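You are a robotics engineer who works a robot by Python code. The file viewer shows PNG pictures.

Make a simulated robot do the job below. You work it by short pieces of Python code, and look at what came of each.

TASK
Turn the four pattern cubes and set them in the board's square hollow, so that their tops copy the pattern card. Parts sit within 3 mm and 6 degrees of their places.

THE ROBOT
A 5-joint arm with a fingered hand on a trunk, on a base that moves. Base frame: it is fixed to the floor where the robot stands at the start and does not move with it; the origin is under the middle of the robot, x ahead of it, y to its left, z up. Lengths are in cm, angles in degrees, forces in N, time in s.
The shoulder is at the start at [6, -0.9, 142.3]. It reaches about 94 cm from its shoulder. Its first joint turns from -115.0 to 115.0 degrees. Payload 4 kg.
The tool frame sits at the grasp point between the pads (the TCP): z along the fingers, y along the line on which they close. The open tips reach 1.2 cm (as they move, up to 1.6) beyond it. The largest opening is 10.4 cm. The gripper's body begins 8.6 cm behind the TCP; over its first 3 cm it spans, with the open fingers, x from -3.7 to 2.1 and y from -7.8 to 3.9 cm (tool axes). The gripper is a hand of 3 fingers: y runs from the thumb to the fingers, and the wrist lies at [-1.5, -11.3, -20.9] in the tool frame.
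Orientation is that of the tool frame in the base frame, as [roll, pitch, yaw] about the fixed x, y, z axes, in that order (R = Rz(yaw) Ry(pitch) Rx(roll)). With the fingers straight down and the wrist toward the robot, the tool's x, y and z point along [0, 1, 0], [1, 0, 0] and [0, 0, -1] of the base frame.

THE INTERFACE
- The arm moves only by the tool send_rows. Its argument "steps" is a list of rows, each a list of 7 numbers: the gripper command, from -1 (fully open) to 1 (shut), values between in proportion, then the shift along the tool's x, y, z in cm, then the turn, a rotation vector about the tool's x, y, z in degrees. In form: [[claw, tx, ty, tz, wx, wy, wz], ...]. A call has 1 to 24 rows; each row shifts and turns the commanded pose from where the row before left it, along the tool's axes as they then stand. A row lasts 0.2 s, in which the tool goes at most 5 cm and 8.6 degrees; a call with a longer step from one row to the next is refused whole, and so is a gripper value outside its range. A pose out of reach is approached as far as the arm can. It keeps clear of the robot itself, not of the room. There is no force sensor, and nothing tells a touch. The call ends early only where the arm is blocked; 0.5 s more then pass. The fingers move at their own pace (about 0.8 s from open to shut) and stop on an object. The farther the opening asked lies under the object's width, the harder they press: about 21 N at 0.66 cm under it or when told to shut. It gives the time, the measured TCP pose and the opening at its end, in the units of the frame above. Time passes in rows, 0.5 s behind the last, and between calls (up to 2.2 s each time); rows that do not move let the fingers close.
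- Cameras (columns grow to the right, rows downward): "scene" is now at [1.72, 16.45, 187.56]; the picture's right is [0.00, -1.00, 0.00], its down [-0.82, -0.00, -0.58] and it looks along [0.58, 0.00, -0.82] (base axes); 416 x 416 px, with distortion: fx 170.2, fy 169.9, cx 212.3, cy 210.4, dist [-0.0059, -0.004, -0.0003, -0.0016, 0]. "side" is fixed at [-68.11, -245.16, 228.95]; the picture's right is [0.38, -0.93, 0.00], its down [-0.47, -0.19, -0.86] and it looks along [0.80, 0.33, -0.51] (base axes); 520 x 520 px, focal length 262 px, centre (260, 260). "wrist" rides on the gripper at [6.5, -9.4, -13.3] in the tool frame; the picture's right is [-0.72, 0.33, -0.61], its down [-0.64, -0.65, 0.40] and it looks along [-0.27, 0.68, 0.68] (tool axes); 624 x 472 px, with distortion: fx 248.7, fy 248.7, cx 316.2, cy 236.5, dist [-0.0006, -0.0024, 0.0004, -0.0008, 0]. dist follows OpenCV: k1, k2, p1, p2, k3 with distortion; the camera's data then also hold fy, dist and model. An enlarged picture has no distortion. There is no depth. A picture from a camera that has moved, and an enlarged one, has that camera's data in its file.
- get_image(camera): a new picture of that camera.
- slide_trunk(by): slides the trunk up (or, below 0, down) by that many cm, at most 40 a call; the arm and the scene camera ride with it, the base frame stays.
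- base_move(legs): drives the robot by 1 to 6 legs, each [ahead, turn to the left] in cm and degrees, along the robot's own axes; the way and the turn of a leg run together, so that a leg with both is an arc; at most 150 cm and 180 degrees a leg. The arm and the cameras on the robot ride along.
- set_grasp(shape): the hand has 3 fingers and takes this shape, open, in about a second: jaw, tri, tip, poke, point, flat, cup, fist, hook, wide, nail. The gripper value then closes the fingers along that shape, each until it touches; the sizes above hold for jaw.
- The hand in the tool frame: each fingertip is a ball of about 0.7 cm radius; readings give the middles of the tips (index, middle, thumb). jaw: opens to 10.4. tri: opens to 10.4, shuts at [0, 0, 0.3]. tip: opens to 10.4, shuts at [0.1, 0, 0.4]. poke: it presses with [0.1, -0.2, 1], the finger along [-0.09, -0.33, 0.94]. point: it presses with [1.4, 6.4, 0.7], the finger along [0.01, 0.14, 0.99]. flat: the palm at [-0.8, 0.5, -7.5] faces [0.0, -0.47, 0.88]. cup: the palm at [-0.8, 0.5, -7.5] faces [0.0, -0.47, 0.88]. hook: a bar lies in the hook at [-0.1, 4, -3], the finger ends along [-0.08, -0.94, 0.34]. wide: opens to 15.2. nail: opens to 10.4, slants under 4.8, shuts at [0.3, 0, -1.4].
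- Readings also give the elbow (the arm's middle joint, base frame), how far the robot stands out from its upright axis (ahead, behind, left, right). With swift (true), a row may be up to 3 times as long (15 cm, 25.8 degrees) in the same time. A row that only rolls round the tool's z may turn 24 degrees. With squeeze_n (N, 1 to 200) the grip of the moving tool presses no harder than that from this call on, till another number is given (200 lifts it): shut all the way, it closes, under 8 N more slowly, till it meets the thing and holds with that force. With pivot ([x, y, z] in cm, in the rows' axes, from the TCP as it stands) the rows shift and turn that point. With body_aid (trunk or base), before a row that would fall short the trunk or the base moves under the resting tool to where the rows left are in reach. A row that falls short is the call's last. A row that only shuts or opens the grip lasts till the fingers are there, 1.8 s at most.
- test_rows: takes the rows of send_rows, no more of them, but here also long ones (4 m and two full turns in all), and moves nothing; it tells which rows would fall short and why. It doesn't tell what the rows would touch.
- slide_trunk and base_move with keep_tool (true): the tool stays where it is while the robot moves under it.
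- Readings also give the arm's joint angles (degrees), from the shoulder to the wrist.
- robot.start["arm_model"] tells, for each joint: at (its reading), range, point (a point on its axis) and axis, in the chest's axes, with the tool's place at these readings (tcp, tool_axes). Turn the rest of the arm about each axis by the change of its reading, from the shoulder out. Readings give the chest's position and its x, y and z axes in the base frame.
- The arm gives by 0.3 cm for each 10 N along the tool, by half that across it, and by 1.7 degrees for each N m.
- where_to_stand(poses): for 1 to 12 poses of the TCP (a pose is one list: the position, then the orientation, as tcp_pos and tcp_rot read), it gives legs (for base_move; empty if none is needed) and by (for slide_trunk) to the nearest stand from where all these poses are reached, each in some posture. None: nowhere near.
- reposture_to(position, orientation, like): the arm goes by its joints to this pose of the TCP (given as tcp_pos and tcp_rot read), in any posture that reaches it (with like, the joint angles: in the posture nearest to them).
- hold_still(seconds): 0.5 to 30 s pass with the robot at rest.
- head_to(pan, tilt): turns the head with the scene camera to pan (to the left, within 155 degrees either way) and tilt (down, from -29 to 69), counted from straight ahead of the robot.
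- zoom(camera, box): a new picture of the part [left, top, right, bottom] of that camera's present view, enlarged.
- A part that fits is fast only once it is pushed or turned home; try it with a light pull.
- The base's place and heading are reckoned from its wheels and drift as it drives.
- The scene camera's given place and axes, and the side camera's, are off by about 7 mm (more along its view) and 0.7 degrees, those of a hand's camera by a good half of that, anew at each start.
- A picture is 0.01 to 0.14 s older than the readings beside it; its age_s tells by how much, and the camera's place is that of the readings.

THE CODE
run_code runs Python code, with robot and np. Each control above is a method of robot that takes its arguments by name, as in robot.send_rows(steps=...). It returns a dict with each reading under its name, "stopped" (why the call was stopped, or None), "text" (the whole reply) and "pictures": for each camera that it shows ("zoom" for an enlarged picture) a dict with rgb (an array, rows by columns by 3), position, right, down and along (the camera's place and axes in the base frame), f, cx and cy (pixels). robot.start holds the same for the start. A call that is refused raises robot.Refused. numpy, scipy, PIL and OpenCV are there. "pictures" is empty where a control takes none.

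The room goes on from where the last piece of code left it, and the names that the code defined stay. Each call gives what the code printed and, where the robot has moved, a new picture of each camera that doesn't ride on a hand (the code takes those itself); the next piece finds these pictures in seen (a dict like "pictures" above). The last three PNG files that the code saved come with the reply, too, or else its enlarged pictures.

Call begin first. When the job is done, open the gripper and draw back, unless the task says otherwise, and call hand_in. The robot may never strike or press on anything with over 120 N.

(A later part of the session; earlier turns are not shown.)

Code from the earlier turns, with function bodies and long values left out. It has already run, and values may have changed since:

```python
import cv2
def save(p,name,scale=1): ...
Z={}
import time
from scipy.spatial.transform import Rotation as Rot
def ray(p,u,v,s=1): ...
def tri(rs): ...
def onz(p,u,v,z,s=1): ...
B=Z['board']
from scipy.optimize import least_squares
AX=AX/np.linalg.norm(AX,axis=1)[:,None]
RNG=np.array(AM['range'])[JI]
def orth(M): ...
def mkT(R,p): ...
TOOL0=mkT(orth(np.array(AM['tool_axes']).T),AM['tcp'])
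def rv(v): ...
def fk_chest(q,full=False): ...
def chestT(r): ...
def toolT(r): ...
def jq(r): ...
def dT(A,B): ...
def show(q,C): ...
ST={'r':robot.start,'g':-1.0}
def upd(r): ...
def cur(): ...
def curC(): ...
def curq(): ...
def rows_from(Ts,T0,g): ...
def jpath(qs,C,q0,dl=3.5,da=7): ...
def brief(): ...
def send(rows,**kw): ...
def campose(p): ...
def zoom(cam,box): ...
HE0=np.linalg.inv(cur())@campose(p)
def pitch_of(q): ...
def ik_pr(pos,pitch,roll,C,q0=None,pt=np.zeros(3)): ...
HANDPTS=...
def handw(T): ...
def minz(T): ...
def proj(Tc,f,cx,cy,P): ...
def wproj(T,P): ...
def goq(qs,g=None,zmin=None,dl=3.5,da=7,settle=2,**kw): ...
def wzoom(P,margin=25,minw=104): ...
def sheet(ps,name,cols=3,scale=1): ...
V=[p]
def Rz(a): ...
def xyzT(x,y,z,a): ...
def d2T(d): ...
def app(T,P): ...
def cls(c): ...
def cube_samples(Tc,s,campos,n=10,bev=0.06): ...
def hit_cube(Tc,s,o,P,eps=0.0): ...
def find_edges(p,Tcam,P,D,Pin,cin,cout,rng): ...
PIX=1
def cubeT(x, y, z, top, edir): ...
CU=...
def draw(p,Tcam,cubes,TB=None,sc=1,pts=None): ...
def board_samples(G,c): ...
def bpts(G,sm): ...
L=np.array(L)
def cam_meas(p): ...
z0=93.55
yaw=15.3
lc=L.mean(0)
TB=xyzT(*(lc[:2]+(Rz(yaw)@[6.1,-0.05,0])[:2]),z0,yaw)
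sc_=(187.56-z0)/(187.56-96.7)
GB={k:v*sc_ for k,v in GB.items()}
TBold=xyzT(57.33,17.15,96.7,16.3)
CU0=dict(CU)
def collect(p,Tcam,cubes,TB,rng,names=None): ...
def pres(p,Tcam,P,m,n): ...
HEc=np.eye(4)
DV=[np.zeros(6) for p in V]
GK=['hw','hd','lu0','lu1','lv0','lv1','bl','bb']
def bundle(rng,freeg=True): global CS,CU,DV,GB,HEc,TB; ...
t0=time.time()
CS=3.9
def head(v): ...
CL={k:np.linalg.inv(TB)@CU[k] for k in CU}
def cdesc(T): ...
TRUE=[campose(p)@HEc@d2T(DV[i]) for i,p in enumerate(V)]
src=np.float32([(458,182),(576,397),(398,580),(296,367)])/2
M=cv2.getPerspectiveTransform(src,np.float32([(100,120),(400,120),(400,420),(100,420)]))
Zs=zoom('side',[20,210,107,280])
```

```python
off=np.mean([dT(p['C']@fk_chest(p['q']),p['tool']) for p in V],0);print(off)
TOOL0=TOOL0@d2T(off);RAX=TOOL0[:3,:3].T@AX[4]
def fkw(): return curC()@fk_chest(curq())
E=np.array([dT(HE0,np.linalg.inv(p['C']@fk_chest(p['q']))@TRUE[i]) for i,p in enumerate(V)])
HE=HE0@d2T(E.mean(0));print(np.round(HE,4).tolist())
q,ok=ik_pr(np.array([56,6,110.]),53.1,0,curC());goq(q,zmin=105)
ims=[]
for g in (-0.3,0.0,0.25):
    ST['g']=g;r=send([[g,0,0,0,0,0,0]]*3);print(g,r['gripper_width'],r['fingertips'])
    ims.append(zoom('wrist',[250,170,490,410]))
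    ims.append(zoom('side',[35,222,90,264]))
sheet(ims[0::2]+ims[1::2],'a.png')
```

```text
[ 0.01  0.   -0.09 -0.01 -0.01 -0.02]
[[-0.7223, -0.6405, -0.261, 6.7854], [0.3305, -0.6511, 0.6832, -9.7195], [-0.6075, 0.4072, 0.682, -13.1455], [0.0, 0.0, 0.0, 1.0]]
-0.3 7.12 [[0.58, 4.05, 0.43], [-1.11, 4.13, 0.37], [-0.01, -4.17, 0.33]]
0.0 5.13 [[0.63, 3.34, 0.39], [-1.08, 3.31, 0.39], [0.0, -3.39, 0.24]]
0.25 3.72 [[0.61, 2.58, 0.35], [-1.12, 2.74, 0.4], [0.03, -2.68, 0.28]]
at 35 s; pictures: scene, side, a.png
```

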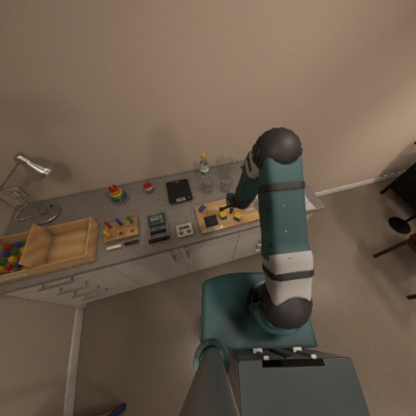

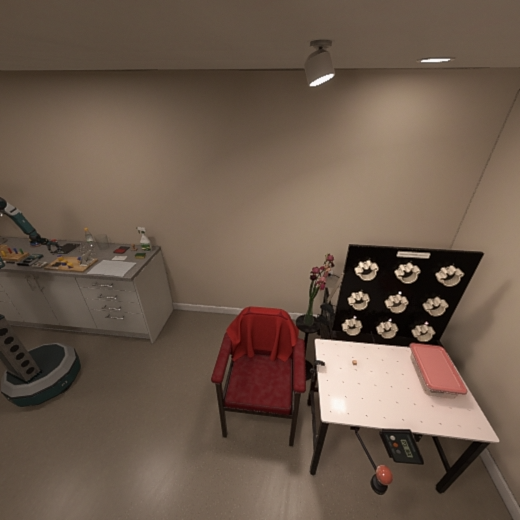

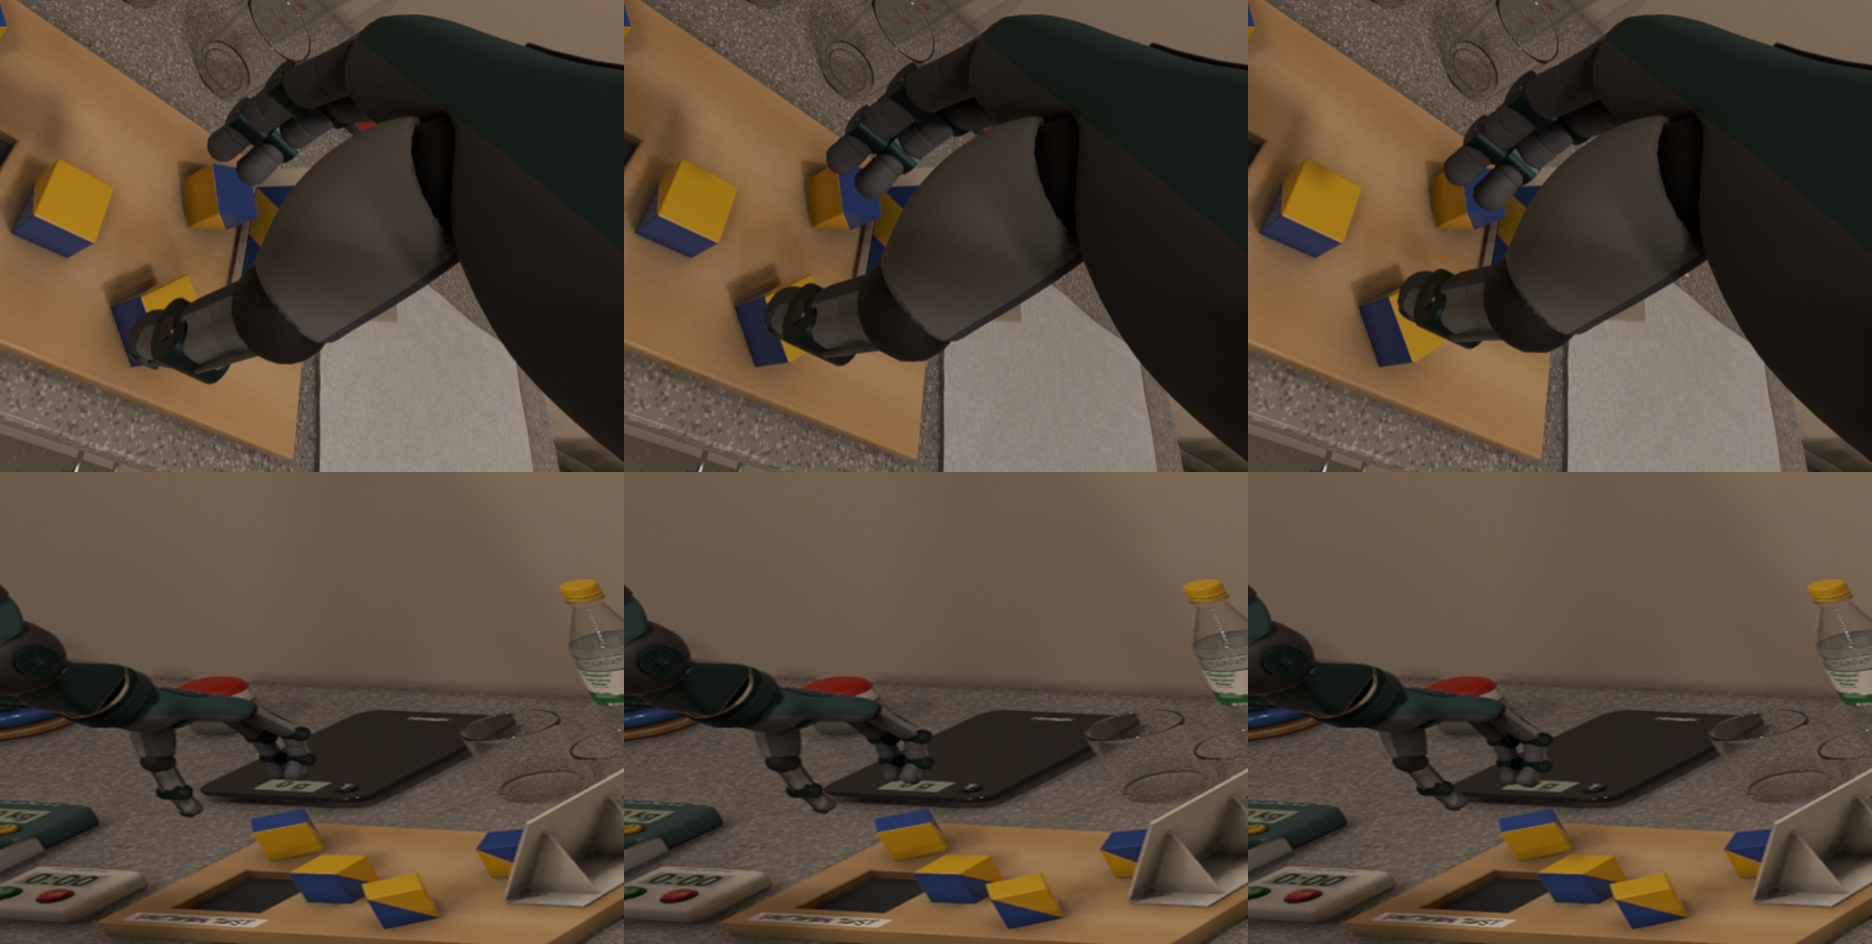

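```python
inv=np.linalg.inv
HD=1.18;GB['hd']=HD;GB['hw']=4.15
def ik_obj(Tt,G,C,q0,free=None,wrot=1.0):
    """object frame G (in tool) to world pose Tt; rotation about the world vector 'free' is not constrained"""
    def err(q):
        T=C@fk_chest(q)@G
        r=np.degrees(Rot.from_matrix(T[:3,:3]@Tt[:3,:3].T).as_rotvec())
        return T[:3,3]-Tt[:3,3],r
    def f(q):
        dp,r=err(q)
        if free is not None: r=r-0.999*free*(r@free)
        return np.r_[dp*5,r*wrot]
    lo=RNG[:,0]+[.5,.5,.5,1,.1];hi=RNG[:,1]-[.5,.5,.5,1,.1]
    s=least_squares(f,np.clip(q0,lo+.01,hi-.01),bounds=(lo,hi))
    return (s.x,)+err(s.x)
def toolR(yh,psi):
    y=Rz(yh)@[0,1,0] if False else Rz(yh)@[1.,0,0]
    z=np.sin(np.radians(psi))*(Rz(yh)@[0,1.,0])+np.cos(np.radians(psi))*np.array([0,0,-1.])
    return np.c_[np.cross(y,z),y,z]
def seedq(Tt,C):
    a=Tt[:3,:3]@RAX;loc=app(inv(C),Tt[:3,3]);az=head(loc-[6,0,0]);al=Rz(-az)@C[:3,:3].T@a
    pi=np.degrees(np.arctan2(-al[2],al[0]));best=None
    for ro in range(-165,166,15):
        q=np.array([-az,0,0,pi-pitch_of([0,0,0,0,0]),ro]);e=np.linalg.norm(dT(C@fk_chest(q),Tt)[3:])
        if best is None or e<best[0]:best=(e,ro)
    return ik_pr(Tt[:3,3],pi,best[1],C)[0]
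def psi_of(T):
    y=T[:3,1];l=np.cross([0,0,1],y);return float(np.degrees(np.arctan2(T[:3,2]@l,-T[2,2])))
def plan_pick(pos,yh,psi0,gp,C,TBw):
    """board-frame cube centre pos, closing direction yh, gp = cube centre in the tool frame"""
    Tt=TBw@mkT(toolR(yh,psi0),pos);G=mkT(np.eye(3),gp)
    q,dp,r=ik_obj(Tt,G,C,seedq(Tt,C),free=Tt[:3,1])
    T=inv(TBw)@C@fk_chest(q)
    return q,psi_of(T),np.linalg.norm(dp),T
def plan_place(Tl,G,C,TBw):
    Tt=TBw@Tl
    q,dp,r=ik_obj(Tt,G,C,seedq(Tt@inv(G),C),free=np.array([0,0,1.]))
    return q,r[2],np.linalg.norm(dp),inv(TBw)@C@fk_chest(q)
def splitT(u,v,z,gam,sg=1):
    x=np.array([0,0,1.*sg]);y=Rz(gam-45*sg)@[1.,0,0]
    return mkT(np.c_[x,y,np.cross(x,y)],[u,v,z])
def like(gam,u,v,z,G,Rtool):
    # flat split-top pose whose cube axes suit the in-hand pose G
    sg=1 if (Rtool@G[:3,0])[2]>0 else -1
    return splitT(u,v,z,gam,sg)
GP=np.array([-0.2,0,1.4])
def standC(u,v,h,z=142.27): return TB@xyzT(u,v,z-TB[2,3],h)
print('chest in board',(inv(TB)@curC())[:3,3],head((inv(TB)@curC())[:3,0]))
for nm,yh,ps,gam,tgt in [('A',42.7,-45,45,(2.04,2.04,CS/2-HD)),('B',2.5,-45,-135,(-2.04,2.04,CS/2-HD)),('C',-46.4,45,45,(8,-10,CS/2)),('D',-66.3,45,-45,(8,-3,CS/2))]:
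    best=None
    for v in np.arange(-30,70,2.):
        q,psi,e,T=plan_pick(CL[nm][:3,3],yh,ps,GP,standC(-52,v,-90,134),TB)
        if e<.05 and(best is None or abs(psi-ps)<best[0]):best=(abs(psi-ps),v,q,psi,T)
    print(nm,'pick v',best[1:4]);G=inv(best[4])@CL[nm]
    Tl=like(gam,*tgt,G,toolR(0,-ps));b2=None
    for v in np.arange(-70,80,2.):
        q,ye,e,T=plan_place(Tl,G,standC(-52,v,-90 if v>-15 else -45,134),TB)
        if e<.05 and(b2 is None or abs(ye)<b2[0]):b2=(abs(ye),v,q,psi_of(T),head(T[:3,1]),(T@HE)[:3,3])
    print('   place',b2)
```

```text
chest in board [-60.36  -1.6   48.99] -15.332414467185686
Traceback (most recent call last):
  File "code17", line 52, in <module>
    q,psi,e,T=plan_pick(CL[nm][:3,3],yh,ps,GP,standC(-52,v,-90,134),TB)
              ~~~~~~~~~^^^^^^^^^^^^^^^^^^^^^^^^^^^^^^^^^^^^^^^^^^^^^^^^
  File "code17", line 32, in plan_pick
    q,dp,r=ik_obj(Tt,G,C,seedq(Tt,C),free=Tt[:3,1])
                         ~~~~~^^^^^^
  File "code17", line 26, in seedq
    return ik_pr(Tt[:3,3],pi,best[1],C)[0]
           ~~~~~^^^^^^^^^^^^^^^^^^^^^^^
  File "code9", line 13, in ik_pr
    s=least_squares(f,x0,bounds=([-112,-18,2],[112,155,147]))
ValueError: Initial guess is outside of provided bounds
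at 35 s; pictures: none, as the robot has not moved
```

```python
def ik_pr(pos,pitch,roll,C,q0=None,pt=np.zeros(3)):
    k=pitch_of([0,0,0,0,0])
    loc=np.linalg.inv(C)@np.r_[pos,1]
    x0=[-np.degrees(np.arctan2(loc[1],loc[0]-6)),60,100] if q0 is None else list(q0[:3])
    def mk(x): return np.array([x[0],x[1],x[2],pitch-k-x[1]-x[2],roll])
    def f(x):
        T=C@fk_chest(mk(x));return T[:3,:3]@pt+T[:3,3]-pos
    s=least_squares(f,np.clip(x0,[-111,-17,3],[111,154,146]),bounds=([-112,-18,2],[112,155,147]))
    q=mk(s.x);ok=np.linalg.norm(s.fun)<0.02 and abs(q[3])<114 and abs(q[4])<171.9
    return q,ok
for nm,yh,ps,gam,tgt in [('A',42.7,-45,45,(2.04,2.04,CS/2-HD)),('B',2.5,-45,-135,(-2.04,2.04,CS/2-HD)),('C',-46.4,45,45,(8,-10,CS/2)),('D',-66.3,45,-45,(8,-3,CS/2))]:
    best=None
    for v in np.arange(-30,70,2.):
        q,psi,e,T=plan_pick(CL[nm][:3,3],yh,ps,GP,standC(-52,v,-90,134),TB)
        if e<.05 and(best is None or abs(psi-ps)<best[0]):best=(abs(psi-ps),v,q,psi,T)
    print(nm,'pick v',best[1:4]);G=inv(best[4])@CL[nm]
    Tl=like(gam,*tgt,G,toolR(0,-ps));b2=None
    for v in np.arange(-70,80,2.):
        q,ye,e,T=plan_place(Tl,G,standC(-52,v,-90 if v>-15 else -45,134),TB)
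        if e<.05 and(b2 is None or abs(ye)<b2[0]):b2=(abs(ye),v,q,psi_of(T),head(T[:3,1]),(T@HE)[:3,3])
    print('   place',b2)
```

```text
A pick v (np.float64(12.0), array([-90.04,  62.72, 106.17, -43.8 , -58.02]), -43.95765341794373)
   place (np.float64(0.1464478521429359), np.float64(58.0), array([-43.82,  76.57,  75.94, -28.86,  59.86]), 46.04234665490314, -89.85355310830674, array([-3.61, 11.75, 15.89]))
B pick v (np.float64(46.0), array([-49.64,  70.46,  82.17, -27.8 , -58.36]), -44.342553337014486)
   place (np.float64(0.16409156590008364), np.float64(54.0), array([-43.68,  71.55,  90.37, -37.96,  59.58]), 45.65744674508594, -89.83590904420696, array([-7.59, 11.74, 15.94]))
C pick v (np.float64(-12.0), array([-86.05,  63.19, 127.35, -65.18,  57.7 ]), 43.56816961353439)
   place (np.float64(0.9903764042934957), np.float64(56.0), array([-47.1 , 102.2 ,  12.91,   8.29, -60.21]), -46.431829882296526, 0.9903777141750593, array([-1.98,  5.18,  6.92]))
D pick v (np.float64(8.0), array([-66.31,  66.18, 102.01, -43.03,  57.97]), 43.86707596595821)
   place (np.float64(0.29468347365309644), np.float64(-52.0), array([-90.97,  77.73,  65.04, -19.18, -59.92]), -46.13292418676022, 89.70531756828615, array([ -7.38, -12.64,   6.99]))
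at 35 s; pictures: none, as the robot has not moved
```

```python
def baseB():
    T=inv(TB)@curC();return T[0,3],T[1,3],head(T[:3,0])
goq([-35,32,134,-36,0],g=-0.3,zmin=105)
r=upd(robot.base_move(legs=[[8.6,0],[0,-74.7]]));print(r['text'][:120]);brief();print(baseB(),r['stands out'])
```

```text
time: 41.4
tcp_pos: [48.44, -37.4, 117.8]
tcp_rot: [166.8, 0.2, 49.5]
gripper_width: 6.7
shape: jaw
fingertips: [[0.63, 
t 41.4 tcp [48.44, -37.4, 117.8] [166.8, 0.2, 49.5] w 6.7 q [-35.1  31.8 134.4 -36.4  -0.2] base [8.9, -0.85, -75.6] chest [8.69, -0.83, 142.26]
(np.float64(-51.96975492598255), np.float64(-3.8816264982277433), -90.84367357586372) [51.3, 28.6, 33.6, 32.6]
at 41 s; pictures: scene, side
```

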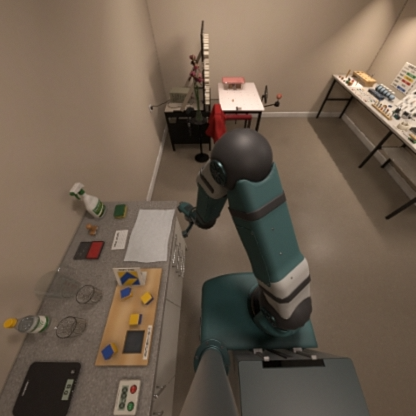

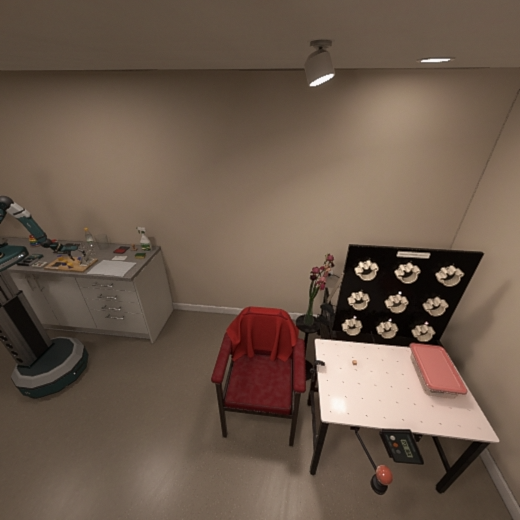

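```python
HELD={}
def wcam(p): return p['C']@fk_chest(p['q'])@HE
def wproj(T,P): return proj(T@HE,248.7,316.2,236.5,P)
def worldcubes(p,TBw=None,CLs=None,H=None):
    TBw=TB if TBw is None else TBw;CLs=CL if CLs is None else CLs;H=HELD if H is None else H
    d={k:TBw@T for k,T in CLs.items() if k not in H}
    for k,G in H.items(): d[k]=p['C']@fk_chest(p['q'])@G
    return d
def fit(ps,board=True,c3=(),c6=(),held=False,rngs=(16,10,6,4,4),use=None,verbose=True,bprior=(1.5,1.5,.15,2,.15,.15)):
    global TB
    TB0=TB.copy();CL0={k:v.copy() for k,v in CL.items()};H0=dict(HELD)
    hk=list(HELD) if held else []
    n=6+3*len(c3)+6*len(c6)+6*len(hk)+6*len(ps);x=np.zeros(n)
    def un(x):
        b=x[:6] if board else np.zeros(6)
        tb=TB0@d2T([b[0],b[1],b[2],b[4],b[5],b[3]]);cl=dict(CL0);i=6;h=dict(H0)
        for k in c3: cl[k]=mkT(Rz(x[i+2])@CL0[k][:3,:3],CL0[k][:3,3]+[x[i],x[i+1],0]);i+=3
        for k in c6: cl[k]=mkT(rv(x[i+3:i+6])@CL0[k][:3,:3],CL0[k][:3,3]+x[i:i+3]);i+=6
        for k in hk: h[k]=mkT(rv(x[i+3:i+6])@H0[k][:3,:3],H0[k][:3,3]+x[i:i+3]);i+=6
        return tb,cl,h,x[i:].reshape(-1,6)
    pri=np.r_[bprior,[1,1,10]*len(c3),[1,1,1,10,10,10]*len(c6),[.5,.3,.5,6,6,6]*len(hk),[.04,.04,.04,.06,.06,.06]*len(ps)]
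    TW=[p['C']@fk_chest(p['q']) for p in ps]
    def scene(i,tb,cl,h,dv):
        Tc=TW[i]@HE@d2T(dv[i]);d={k:tb@T for k,T in cl.items() if k not in h}
        for k,G in h.items(): d[k]=Tc@inv(HE)@G
        return Tc,d
    for rng in rngs:
        tb,cl,h,dv=un(x);O=[]
        for i,p in enumerate(ps):
            Tc,d=scene(i,tb,cl,h,dv);o=collect(p,Tc,d,tb,rng,use)
            O.append([(k,(bpts(GB,s_) if k=='board' else s_[0]*CS/2+s_[1]),m,nn) for k,s_,m,nn in o])
        def f(x,split=False):
            tb,cl,h,dv=un(x);R=[];K=[]
            for i,p in enumerate(ps):
                Tc,d=scene(i,tb,cl,h,dv)
                for k,P,m,nn in O[i]: R.append(pres(p,Tc,app(tb if k=='board' else d[k],P),m,nn));K+=[k]*len(P)
            R=np.concatenate(R)
            if split:return R,np.array(K)
            cc=max(0.7,rng/4)
            return np.r_[np.sign(R)*cc*np.sqrt(np.log1p((R/cc)**2)),x/pri]
        s=least_squares(f,x,x_scale=pri,max_nfev=15);x=s.x
    tb,cl,h,dv=un(x);R,K=f(x,True);TB=tb;CL.update(cl);HELD.update(h)
    for i,p in enumerate(ps): p['Tc'],p['cubes']=scene(i,tb,cl,h,dv);p['TB']=tb
    if verbose:
        print('fit: board shift',x[:6],{str(k):(int((K==k).sum()),int((abs(R[K==k])<1).sum()),round(float(np.median(abs(R[K==k]))),2)) for k in set(K)})
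        for k in list(c3)+list(c6): print('  ',k,cdesc(CL[k]))
        for k in hk: print('   held',k,'pos',HELD[k][:3,3],'moved',x[n-6*len(ps)-6:n-6*len(ps)])
    return x
def ov(ps,name='a.png',sc=2):
    ims=[draw(p,p.get('Tc',wcam(p)),p.get('cubes',worldcubes(p)),p.get('TB',TB),sc) for p in ps]
    if len(ims)==1: save(ims[0],name)
    else: sheet(ims,name,cols=2,scale=1.5)
def bz(pts,margin=20,minw=104): return wzoom(app(TB,np.array(pts,float)),margin,minw)
def cur(): return fkw()
r=upd(robot.base_move(legs=[[-15.3,0]]));brief();print(baseB())
r=upd(robot.slide_trunk(by=-6));brief()
q,ok=ik_pr(app(TB,[0,-6,17]),60,-20,curC());print(q,ok);goq(q,zmin=105)
p=bz([[-7,7,0],[-7,-7,0],[12,6,3],[2,-11,3]]);fit([p],rngs=(30,20,10,6,4));ov([p]);print(baseB())
```

```text
t 43.3 tcp [44.65, -22.43, 117.88] [166.8, 0.1, 49.9] w 6.7 q [-35.   31.8 134.4 -36.4  -0.2] base [4.63, 14.14, -75.4] chest [4.98, 14.01, 142.36]
(np.float64(-51.63138153771236), np.float64(11.411352395699705), -90.72001726084316)
t 44.6 tcp [44.52, -22.35, 111.8] [166.6, 0.1, 49.6] w 6.7 q [-35.   31.7 134.4 -36.4  -0.2] base [4.63, 14.14, -75.4] chest [4.88, 14.07, 136.31]
[-77.95  36.98 112.55   0.46 -20.  ] True
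fit: board shift [ 0.11 -0.56  0.03 -0.7   0.09  0.08] {'board': (125, 124, 0.22), 'C': (16, 6, 1.66), 'B': (59, 58, 0.32), 'A': (79, 78, 0.14), 'D': (18, 7, 2.81)}
(np.float64(-51.99375147676362), np.float64(11.536803591645487), -90.02129848802183)
at 48 s; pictures: scene, side, a.png
```

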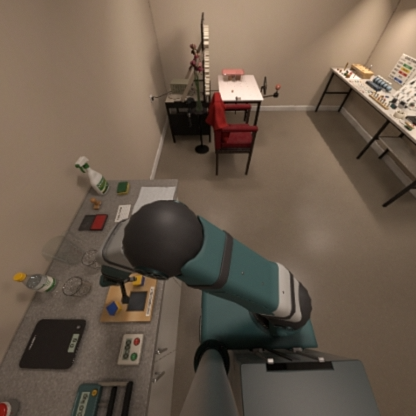

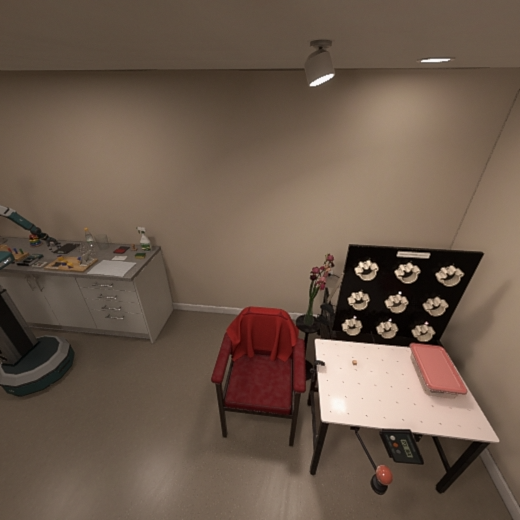

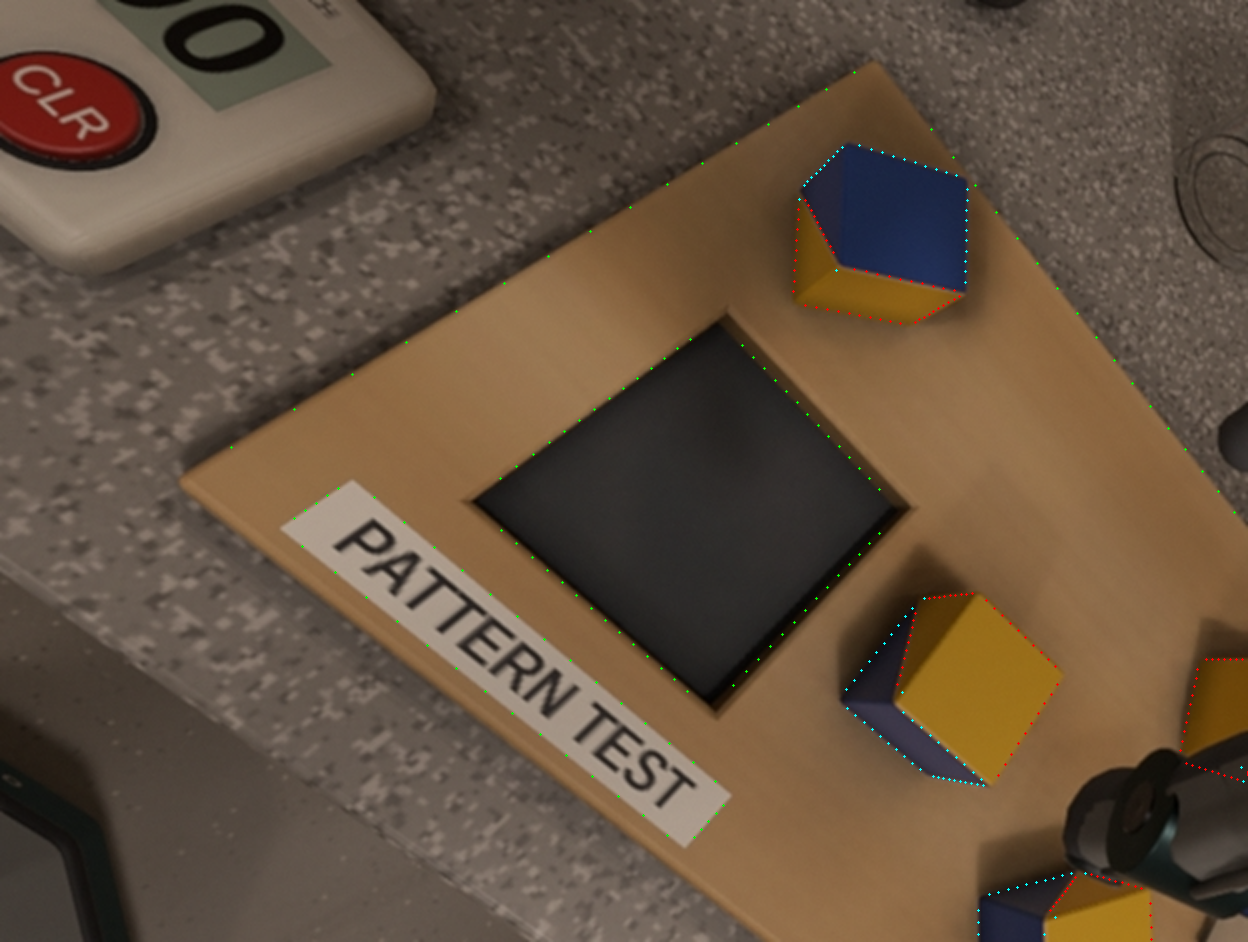

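```python
CH=[]
def upd(r):
    if 'tcp_pos' in r:
        ST['r']=r;C=chestT(r)
        if CH and(np.linalg.norm(dT(curC(),C)[:3])>0.3 or np.linalg.norm(dT(curC(),C)[3:])>0.25): CH.clear()
        if not CH or np.abs(CH[-1]-C).max()>0: CH.append(C)
    if r.get('stopped'): print('STOPPED:',r['stopped'])
    return r
def curC():
    if not CH: return chestT(ST['r'])
    M=np.mean(CH[-12:],0);M[:3,:3]=orth(M[:3,:3]);return M
upd(ST['r'])
def drive(legs):
    r=robot.base_move(legs=legs);CH.clear();upd(r);print('base',np.array(baseB()));return r
def servo(q,n=3,tol=0.06,**kw):
    for i in range(n):
        T=curC()@fk_chest(q);e=dT(cur(),T)
        if np.linalg.norm(e[:3])<tol and np.linalg.norm(e[3:])<0.25: break
        send([[ST['g']]+[float(a) for a in e]]+[[ST['g'],0,0,0,0,0,0]]*1,**kw)
    return dT(cur(),curC()@fk_chest(q))
def toolB(): return inv(TB)@cur()
def tipsB(): return app(toolB(),np.array(ST['r']['fingertips']))
def pickq(nm,yh,ps,dz,gp=None):
    q,psi,e,T=plan_pick(CL[nm][:3,3]+[0,0,dz],yh,ps,GP if gp is None else gp,curC(),TB);assert e<0.05,e
    return q
q,psi,e,T=plan_pick(CL['A'][:3,3],42.7,-45,GP,curC(),TB);print(q,psi,e,T[:3,3]);print(np.c_[handw(T),HANDPTS[:,3]])
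goq([pickq('A',42.7,-45,12),pickq('A',42.7,-45,7)],g=-0.25,zmin=98.5);print(servo(pickq('A',42.7,-45,7)))
p=bz([[-7,7,0],[-7,-7,0],[12,6,3],[12,-3,3]]);fit([p],c3=['A']);ov([p]);brief()
```

```text
[-90.53  66.09 103.7  -44.14 -57.21] -43.21408344689478 1.1589892254035046e-07 [7.78 3.88 2.84]
[[11.96  8.06  2.21  1.  ]
 [12.84  7.09  3.3   1.  ]
 [ 3.46 -0.29  2.69  1.  ]
 [11.09  9.73  5.02  1.6 ]
 [11.63  9.14  5.78  1.6 ]
 [ 2.27  1.6   5.02  1.4 ]
 [ 1.22  4.35  7.94  2.2 ]
 [ 7.47 10.12  7.94  2.8 ]
 [ 4.26  9.17 10.67  3.2 ]
 [-0.14  5.1  10.67  3.2 ]
 [-1.27  7.79 13.59  4.  ]
 [-5.25  6.21 16.25  4.2 ]
 [-9.49  5.93 19.1   5.  ]
 [-8.52  7.68  8.08  2.8 ]]
[ 0.03  0.03  0.03 -0.04 -0.04 -0.01]
fit: board shift [ 0.08 -0.06  0.03  0.45  0.03 -0.1 ] {'board': (51, 41, 0.27), 'A': (78, 77, 0.11), 'B': (24, 22, 0.19)}
   A pos [8.58 3.01 1.95] top b e -138.5
t 50.8 tcp [64.63, 21.75, 102.95] [180.0, 42.9, 147.3] w 6.59 q [-90.5  54.8 110.5 -39.6 -57.2] base [4.63, 14.14, -75.4] chest [4.9, 14.1, 136.31]
at 51 s; pictures: scene, side, a.png
```

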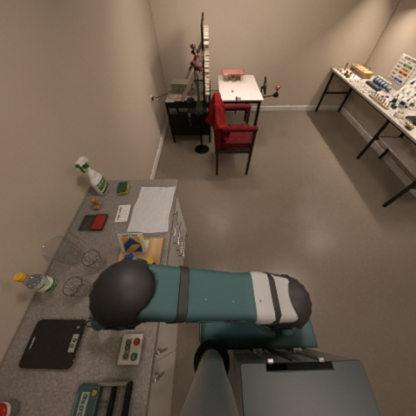

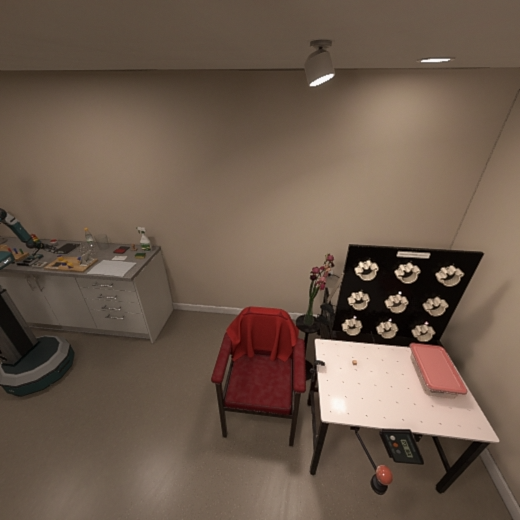

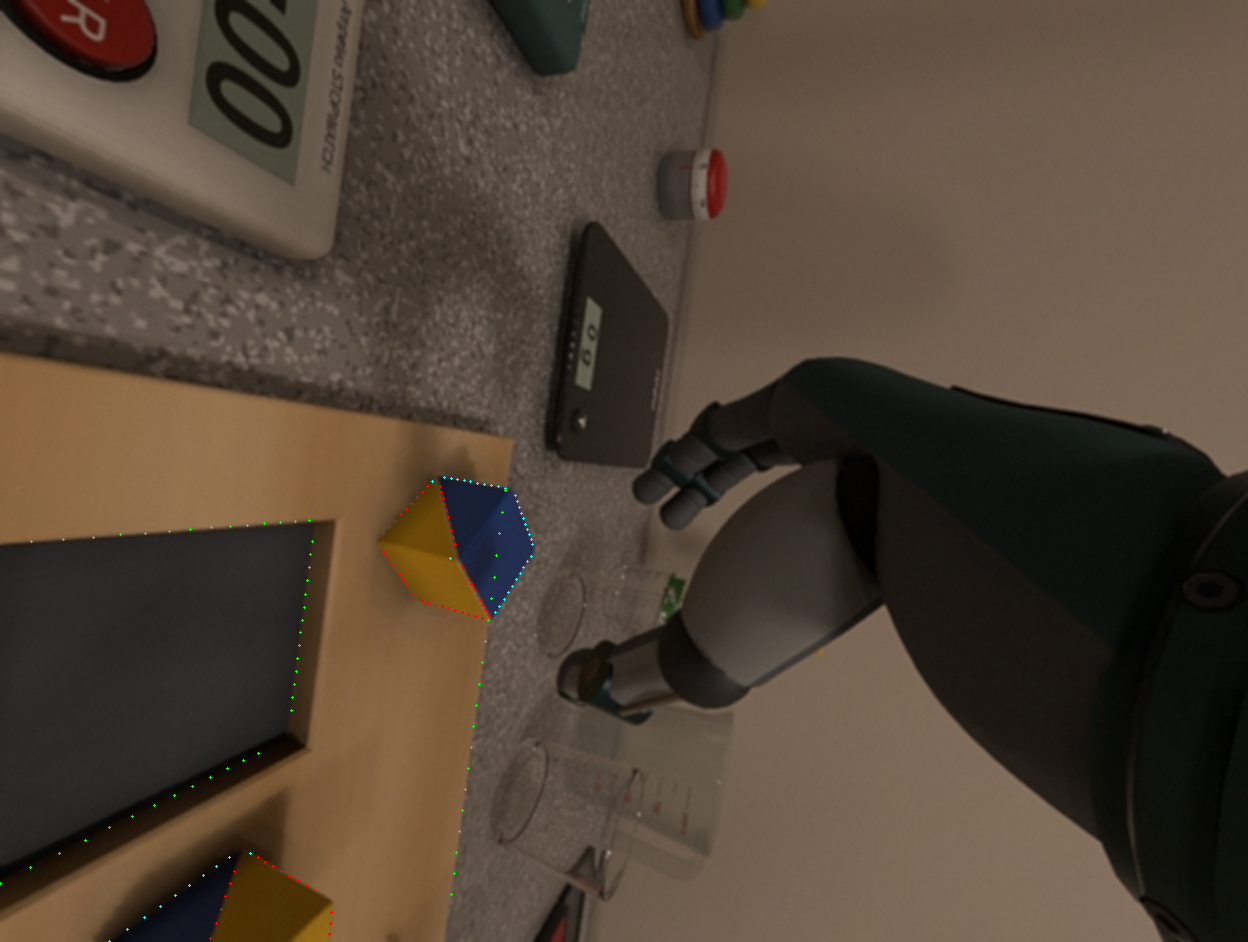

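```python
def tipdraw(im,p,sc=2):
    T=p['Tc']@inv(HE) if 'Tc' in p else p['C']@fk_chest(p['q'])
    uv,z=proj(T@HE,p['f'],p['cx'],p['cy'],app(T,np.array(ST['r']['fingertips'])))
    for (u,v),zz in zip(uv,z): cv2.circle(im,(int(u*sc),int(v*sc)),int(0.7*p['f']/zz*sc),(255,0,255),1)
    return im
def ovt(p,name='a.png'):
    save(tipdraw(draw(p,p.get('Tc',wcam(p)),p.get('cubes',worldcubes(p)),p.get('TB',TB),2),p),name)
def handzoom(): return zoom('wrist',[225,195,390,320])
goq([pickq('A',42.2,-45,dz) for dz in (5,3,1.5,0.5,0)],dl=1.5);print(servo(pickq('A',42.2,-45,0)))
p=handzoom();fit([p],board=False,c3=['A'],use=['A']);ovt(p);brief()
print('cube in tool',(inv(p['Tc']@inv(HE))@p['cubes']['A']))
```

```text
[ 0.11 -0.07  0.05  0.2   0.24 -0.17]
fit: board shift [0. 0. 0. 0. 0. 0.] {'A': (58, 50, 0.22)}
   A pos [8.46 3.08 1.95] top b e -137.9
t 54.4 tcp [64.68, 21.83, 96.09] [179.6, 43.3, 146.9] w 6.59 q [-90.5  66.1 103.6 -44.5 -57.2] base [4.63, 14.14, -75.4] chest [4.9, 14.1, 136.32]
cube in tool [[-0.73 -0.    0.69 -0.05]
 [-0.   -1.   -0.   -0.12]
 [ 0.69 -0.    0.73  1.31]
 [ 0.    0.    0.    1.  ]]
at 54 s; pictures: scene, side, a.png
```

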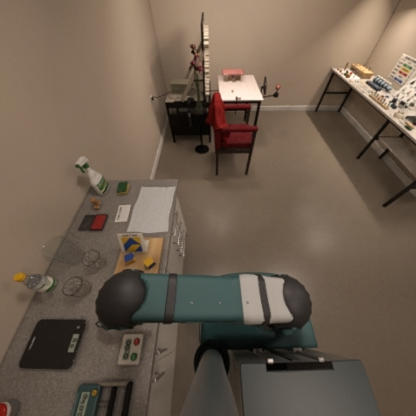

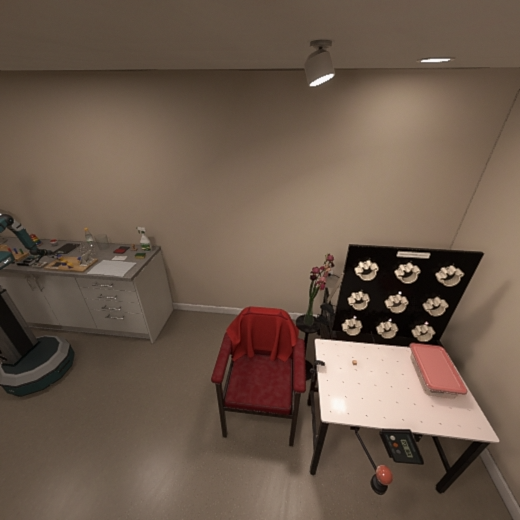

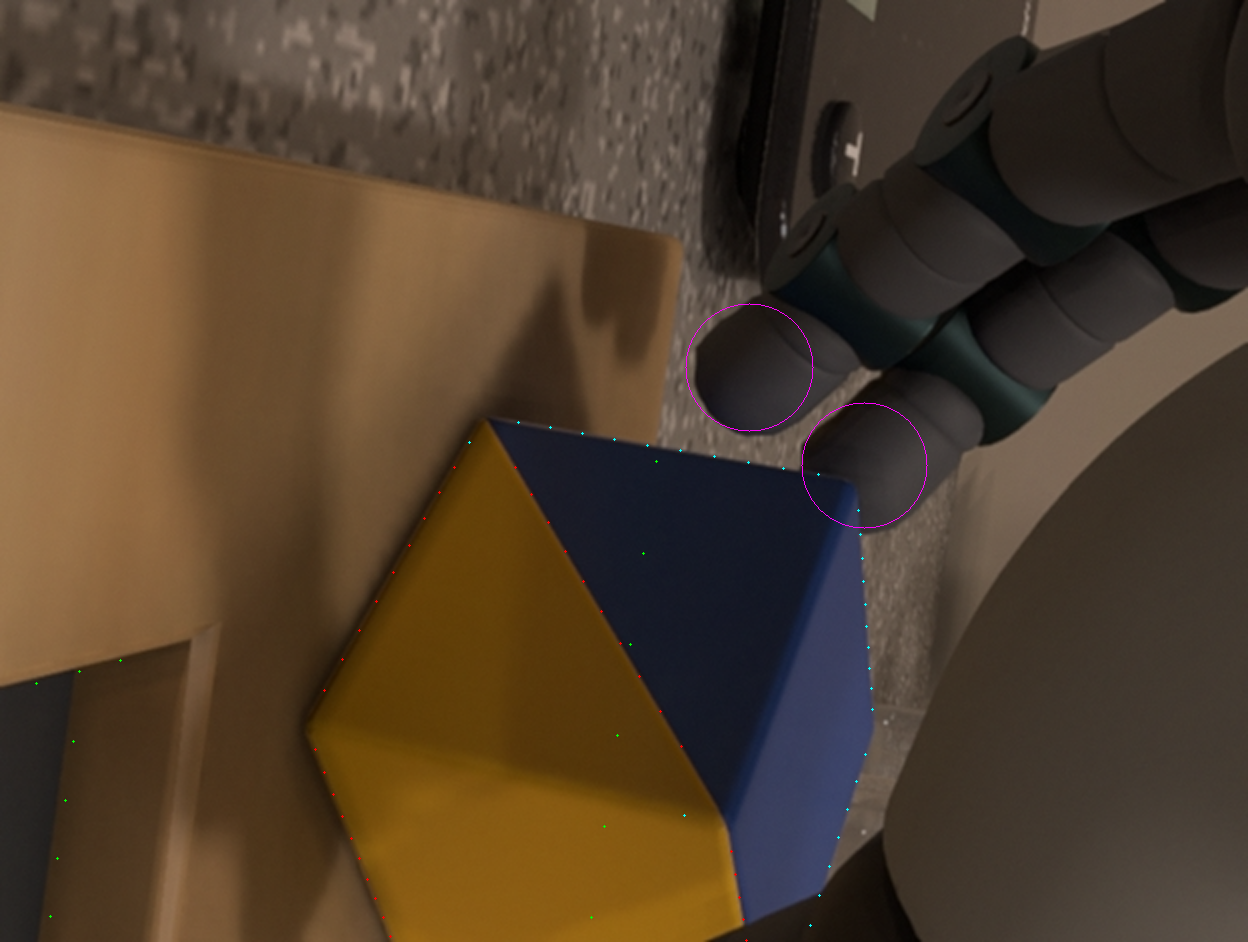

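```python
def handzoom(): return zoom('wrist',[225,215,400,347])
def grip(nm,sq=12):
    G=inv(cur())@TB@CL[nm]
    ST['g']=1.0;r=send([[1.0,0,0,0,0,0,0]]*2,squeeze_n=sq);HELD[nm]=G
    print('grip',r['gripper_width'],r['fingertips'])
def lift(dz,dl=1.5,**kw):
    q0=curq();T=cur();qs=[]
    n=max(1,int(np.ceil(abs(dz)/2)))
    for k in range(1,n+1):
        Tt=T.copy();Tt[2,3]+=dz*k/n
        q0,dp,r=ik_obj(Tt,np.eye(4),curC(),q0);assert np.linalg.norm(dp)<0.1,dp
        qs.append(q0)
    return goq(qs,dl=dl,**kw)
grip('A')
p1=handzoom();fit([p1],board=False,held=True,use=['A'])
lift(6);print(ST['r']['gripper_width'],ST['r']['fingertips'])
p=handzoom();fit([p],board=False,held=True,use=['A']);ovt(p);print(HELD['A'])
```

```text
grip 3.36 [[0.6, 2.21, 0.44], [-1.08, 2.29, 0.4], [-0.06, -2.79, 0.33]]
fit: board shift [0. 0. 0. 0. 0. 0.] {'A': (53, 49, 0.17)}
   held A pos [-0.03 -0.32  1.27] moved [-0.04 -0.2  -0.09  0.56 -0.02  0.33]
3.24 [[0.6, 2.21, 0.44], [-1.15, 2.21, 0.41], [-0.06, -2.79, 0.33]]
fit: board shift [0. 0. 0. 0. 0. 0.] {'A': (54, 50, 0.26)}
   held A pos [-0.02 -0.38  1.26] moved [ 0.01 -0.06 -0.01 -0.43  0.43  0.42]
[[-0.72  0.01  0.69 -0.02]
 [-0.01 -1.    0.   -0.38]
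 [ 0.69 -0.01  0.72  1.26]
 [ 0.    0.    0.    1.  ]]
at 58 s; pictures: scene, side, a.png
```

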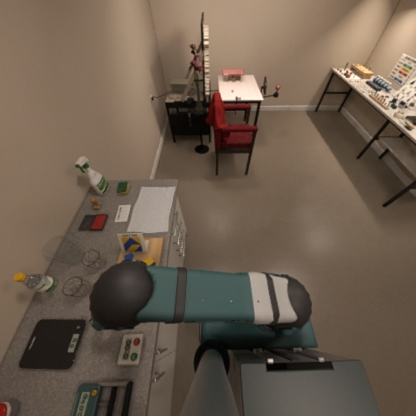

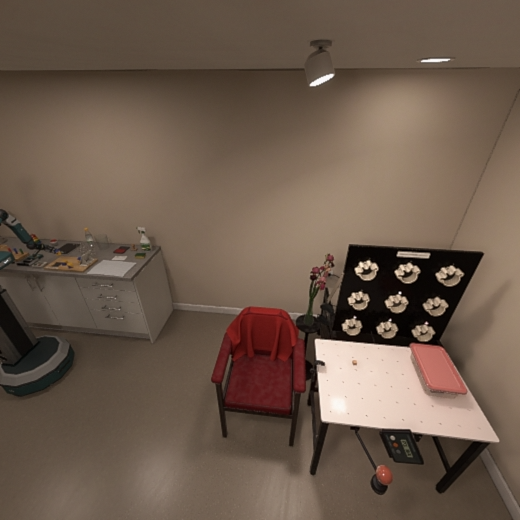

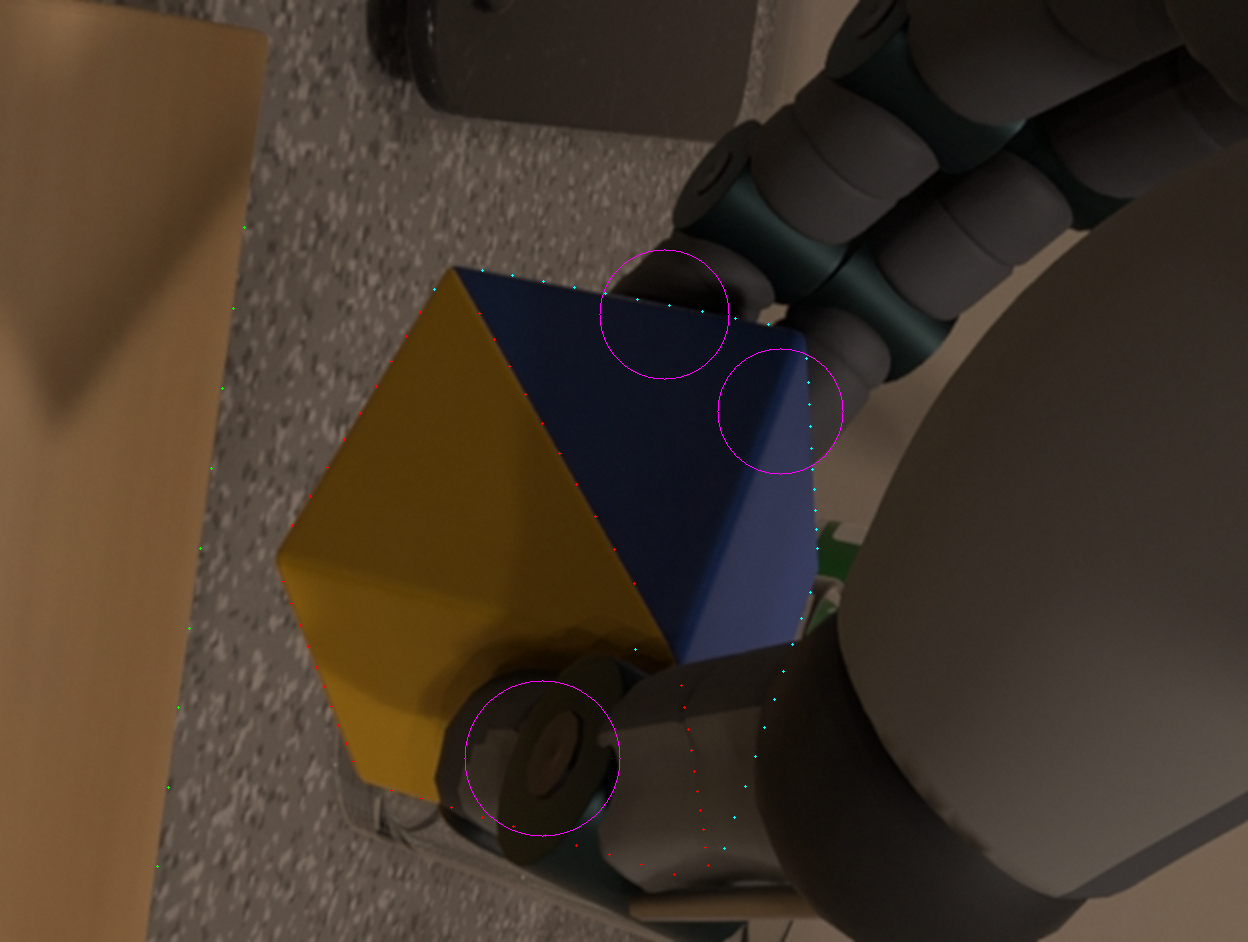

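```python
PZ=CS/2-HD
def best_v(Tl,G,v0,span=8):
    u,v,h=baseB();C=curC();out=[]
    for d in np.arange(v-v0-span,v-v0+span+.1,2.):
        Cn=C@xyzT(d,0,0,0);q,ye,e,T=plan_place(Tl,G,Cn,TB);out.append((d,ye,e,*q))
    out=np.array(out);o=out[np.argsort(out[:,1])]
    d=float(np.interp(0,o[:,1],o[:,0]));q,ye,e,T=plan_place(Tl,G,C@xyzT(d,0,0,0),TB)
    print('drive',d,'q',q,'yawerr',ye,'poserr',e,'psi',psi_of(T));return d,q
TL_A=like(45,2.04,2.04,PZ,HELD['A'],toolR(0,45))
d,qf=best_v(TL_A,HELD['A'],58)
lift(10)
q,ok=ik_pr(app(TB,[-8,-25,20]),40,qf[4],curC());print(q,ok)
qm=curq().copy();qm[1:4]=q[1:4]
goq([qm,q],zmin=TB[2,3]+13);brief()
drive([[d,0]])
p=handzoom();fit([p],board=False,held=True,use=['A']);ovt(p);print(HELD['A'])
```

```text
drive -45.65570198624472 q [-44.09  80.25  73.48 -30.56  59.5 ] yawerr -0.0029720669075623666 poserr 9.348715003310694e-11 psi 46.118778146725305
[-51.32  35.38 128.8  -34.19  59.5 ] True
t 66.8 tcp [57.01, -10.28, 113.25] [-174.3, -41.5, 18.4] w 3.24 q [-51.2  35.5 128.7 -34.4  59.5] base [4.63, 14.14, -75.4] chest [4.89, 14.08, 136.31]
base [-51.73  57.7  -89.75]
fit: board shift [0. 0. 0. 0. 0. 0.] {'A': (54, 51, 0.22)}
   held A pos [-0.13 -0.4   1.27] moved [-0.1  -0.02  0.01 -0.23 -2.12 -0.59]
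[[-0.75  0.    0.67 -0.13]
 [-0.   -1.   -0.   -0.4 ]
 [ 0.67 -0.    0.75  1.27]
 [ 0.    0.    0.    1.  ]]
at 70 s; pictures: scene, side, a.png
```

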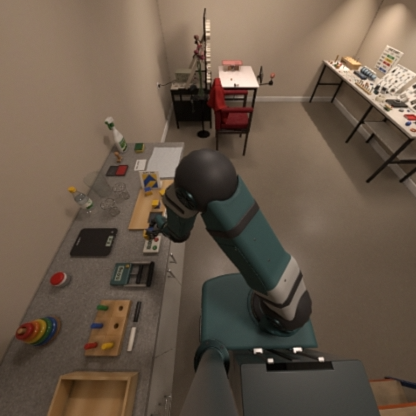

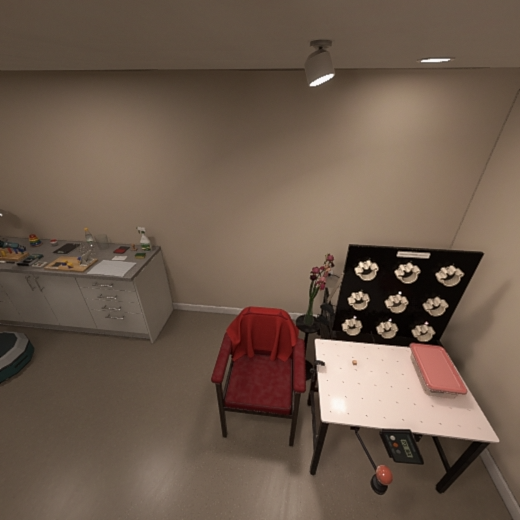

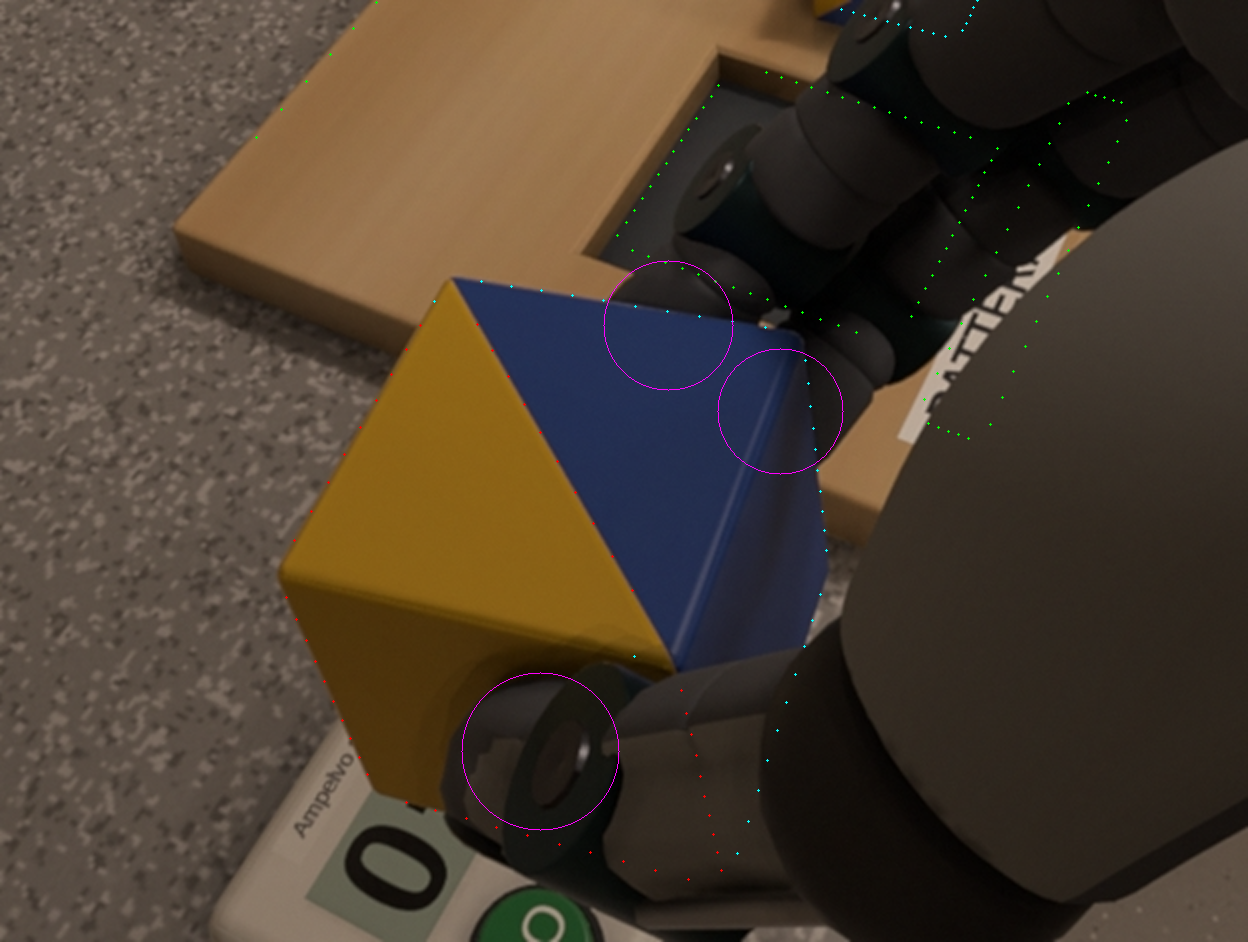

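```python
def placeq(Tl,nm,du=0,dv=0,dz=0):
    T=Tl.copy();T[:3,3]+=[du,dv,dz];q,ye,e,Tt=plan_place(T,HELD[nm],curC(),TB);assert e<0.05,e
    return q
goq(placeq(TL_A,'A',-10,1,11),zmin=TB[2,3]+7)
w=robot.get_image(camera='wrist')['pictures']['wrist'];save(w,'w.png',2)
p=bz([[-7,7,0],[-7,-7,0],[8,8,0],[3,-11,4]]);fit([p],rngs=(30,20,10,6,4),use=['board','B']);ov([p]);print(baseB())
```

```text
fit: board shift [ 0.28  0.61 -0.08  0.02 -0.11  0.14] {'board': (74, 74, 0.26), 'B': (34, 34, 0.2)}
(np.float64(-52.05086864096552), np.float64(56.94066833103446), -89.76877869011582)
at 72 s; pictures: scene, side, w.png, a.png
```

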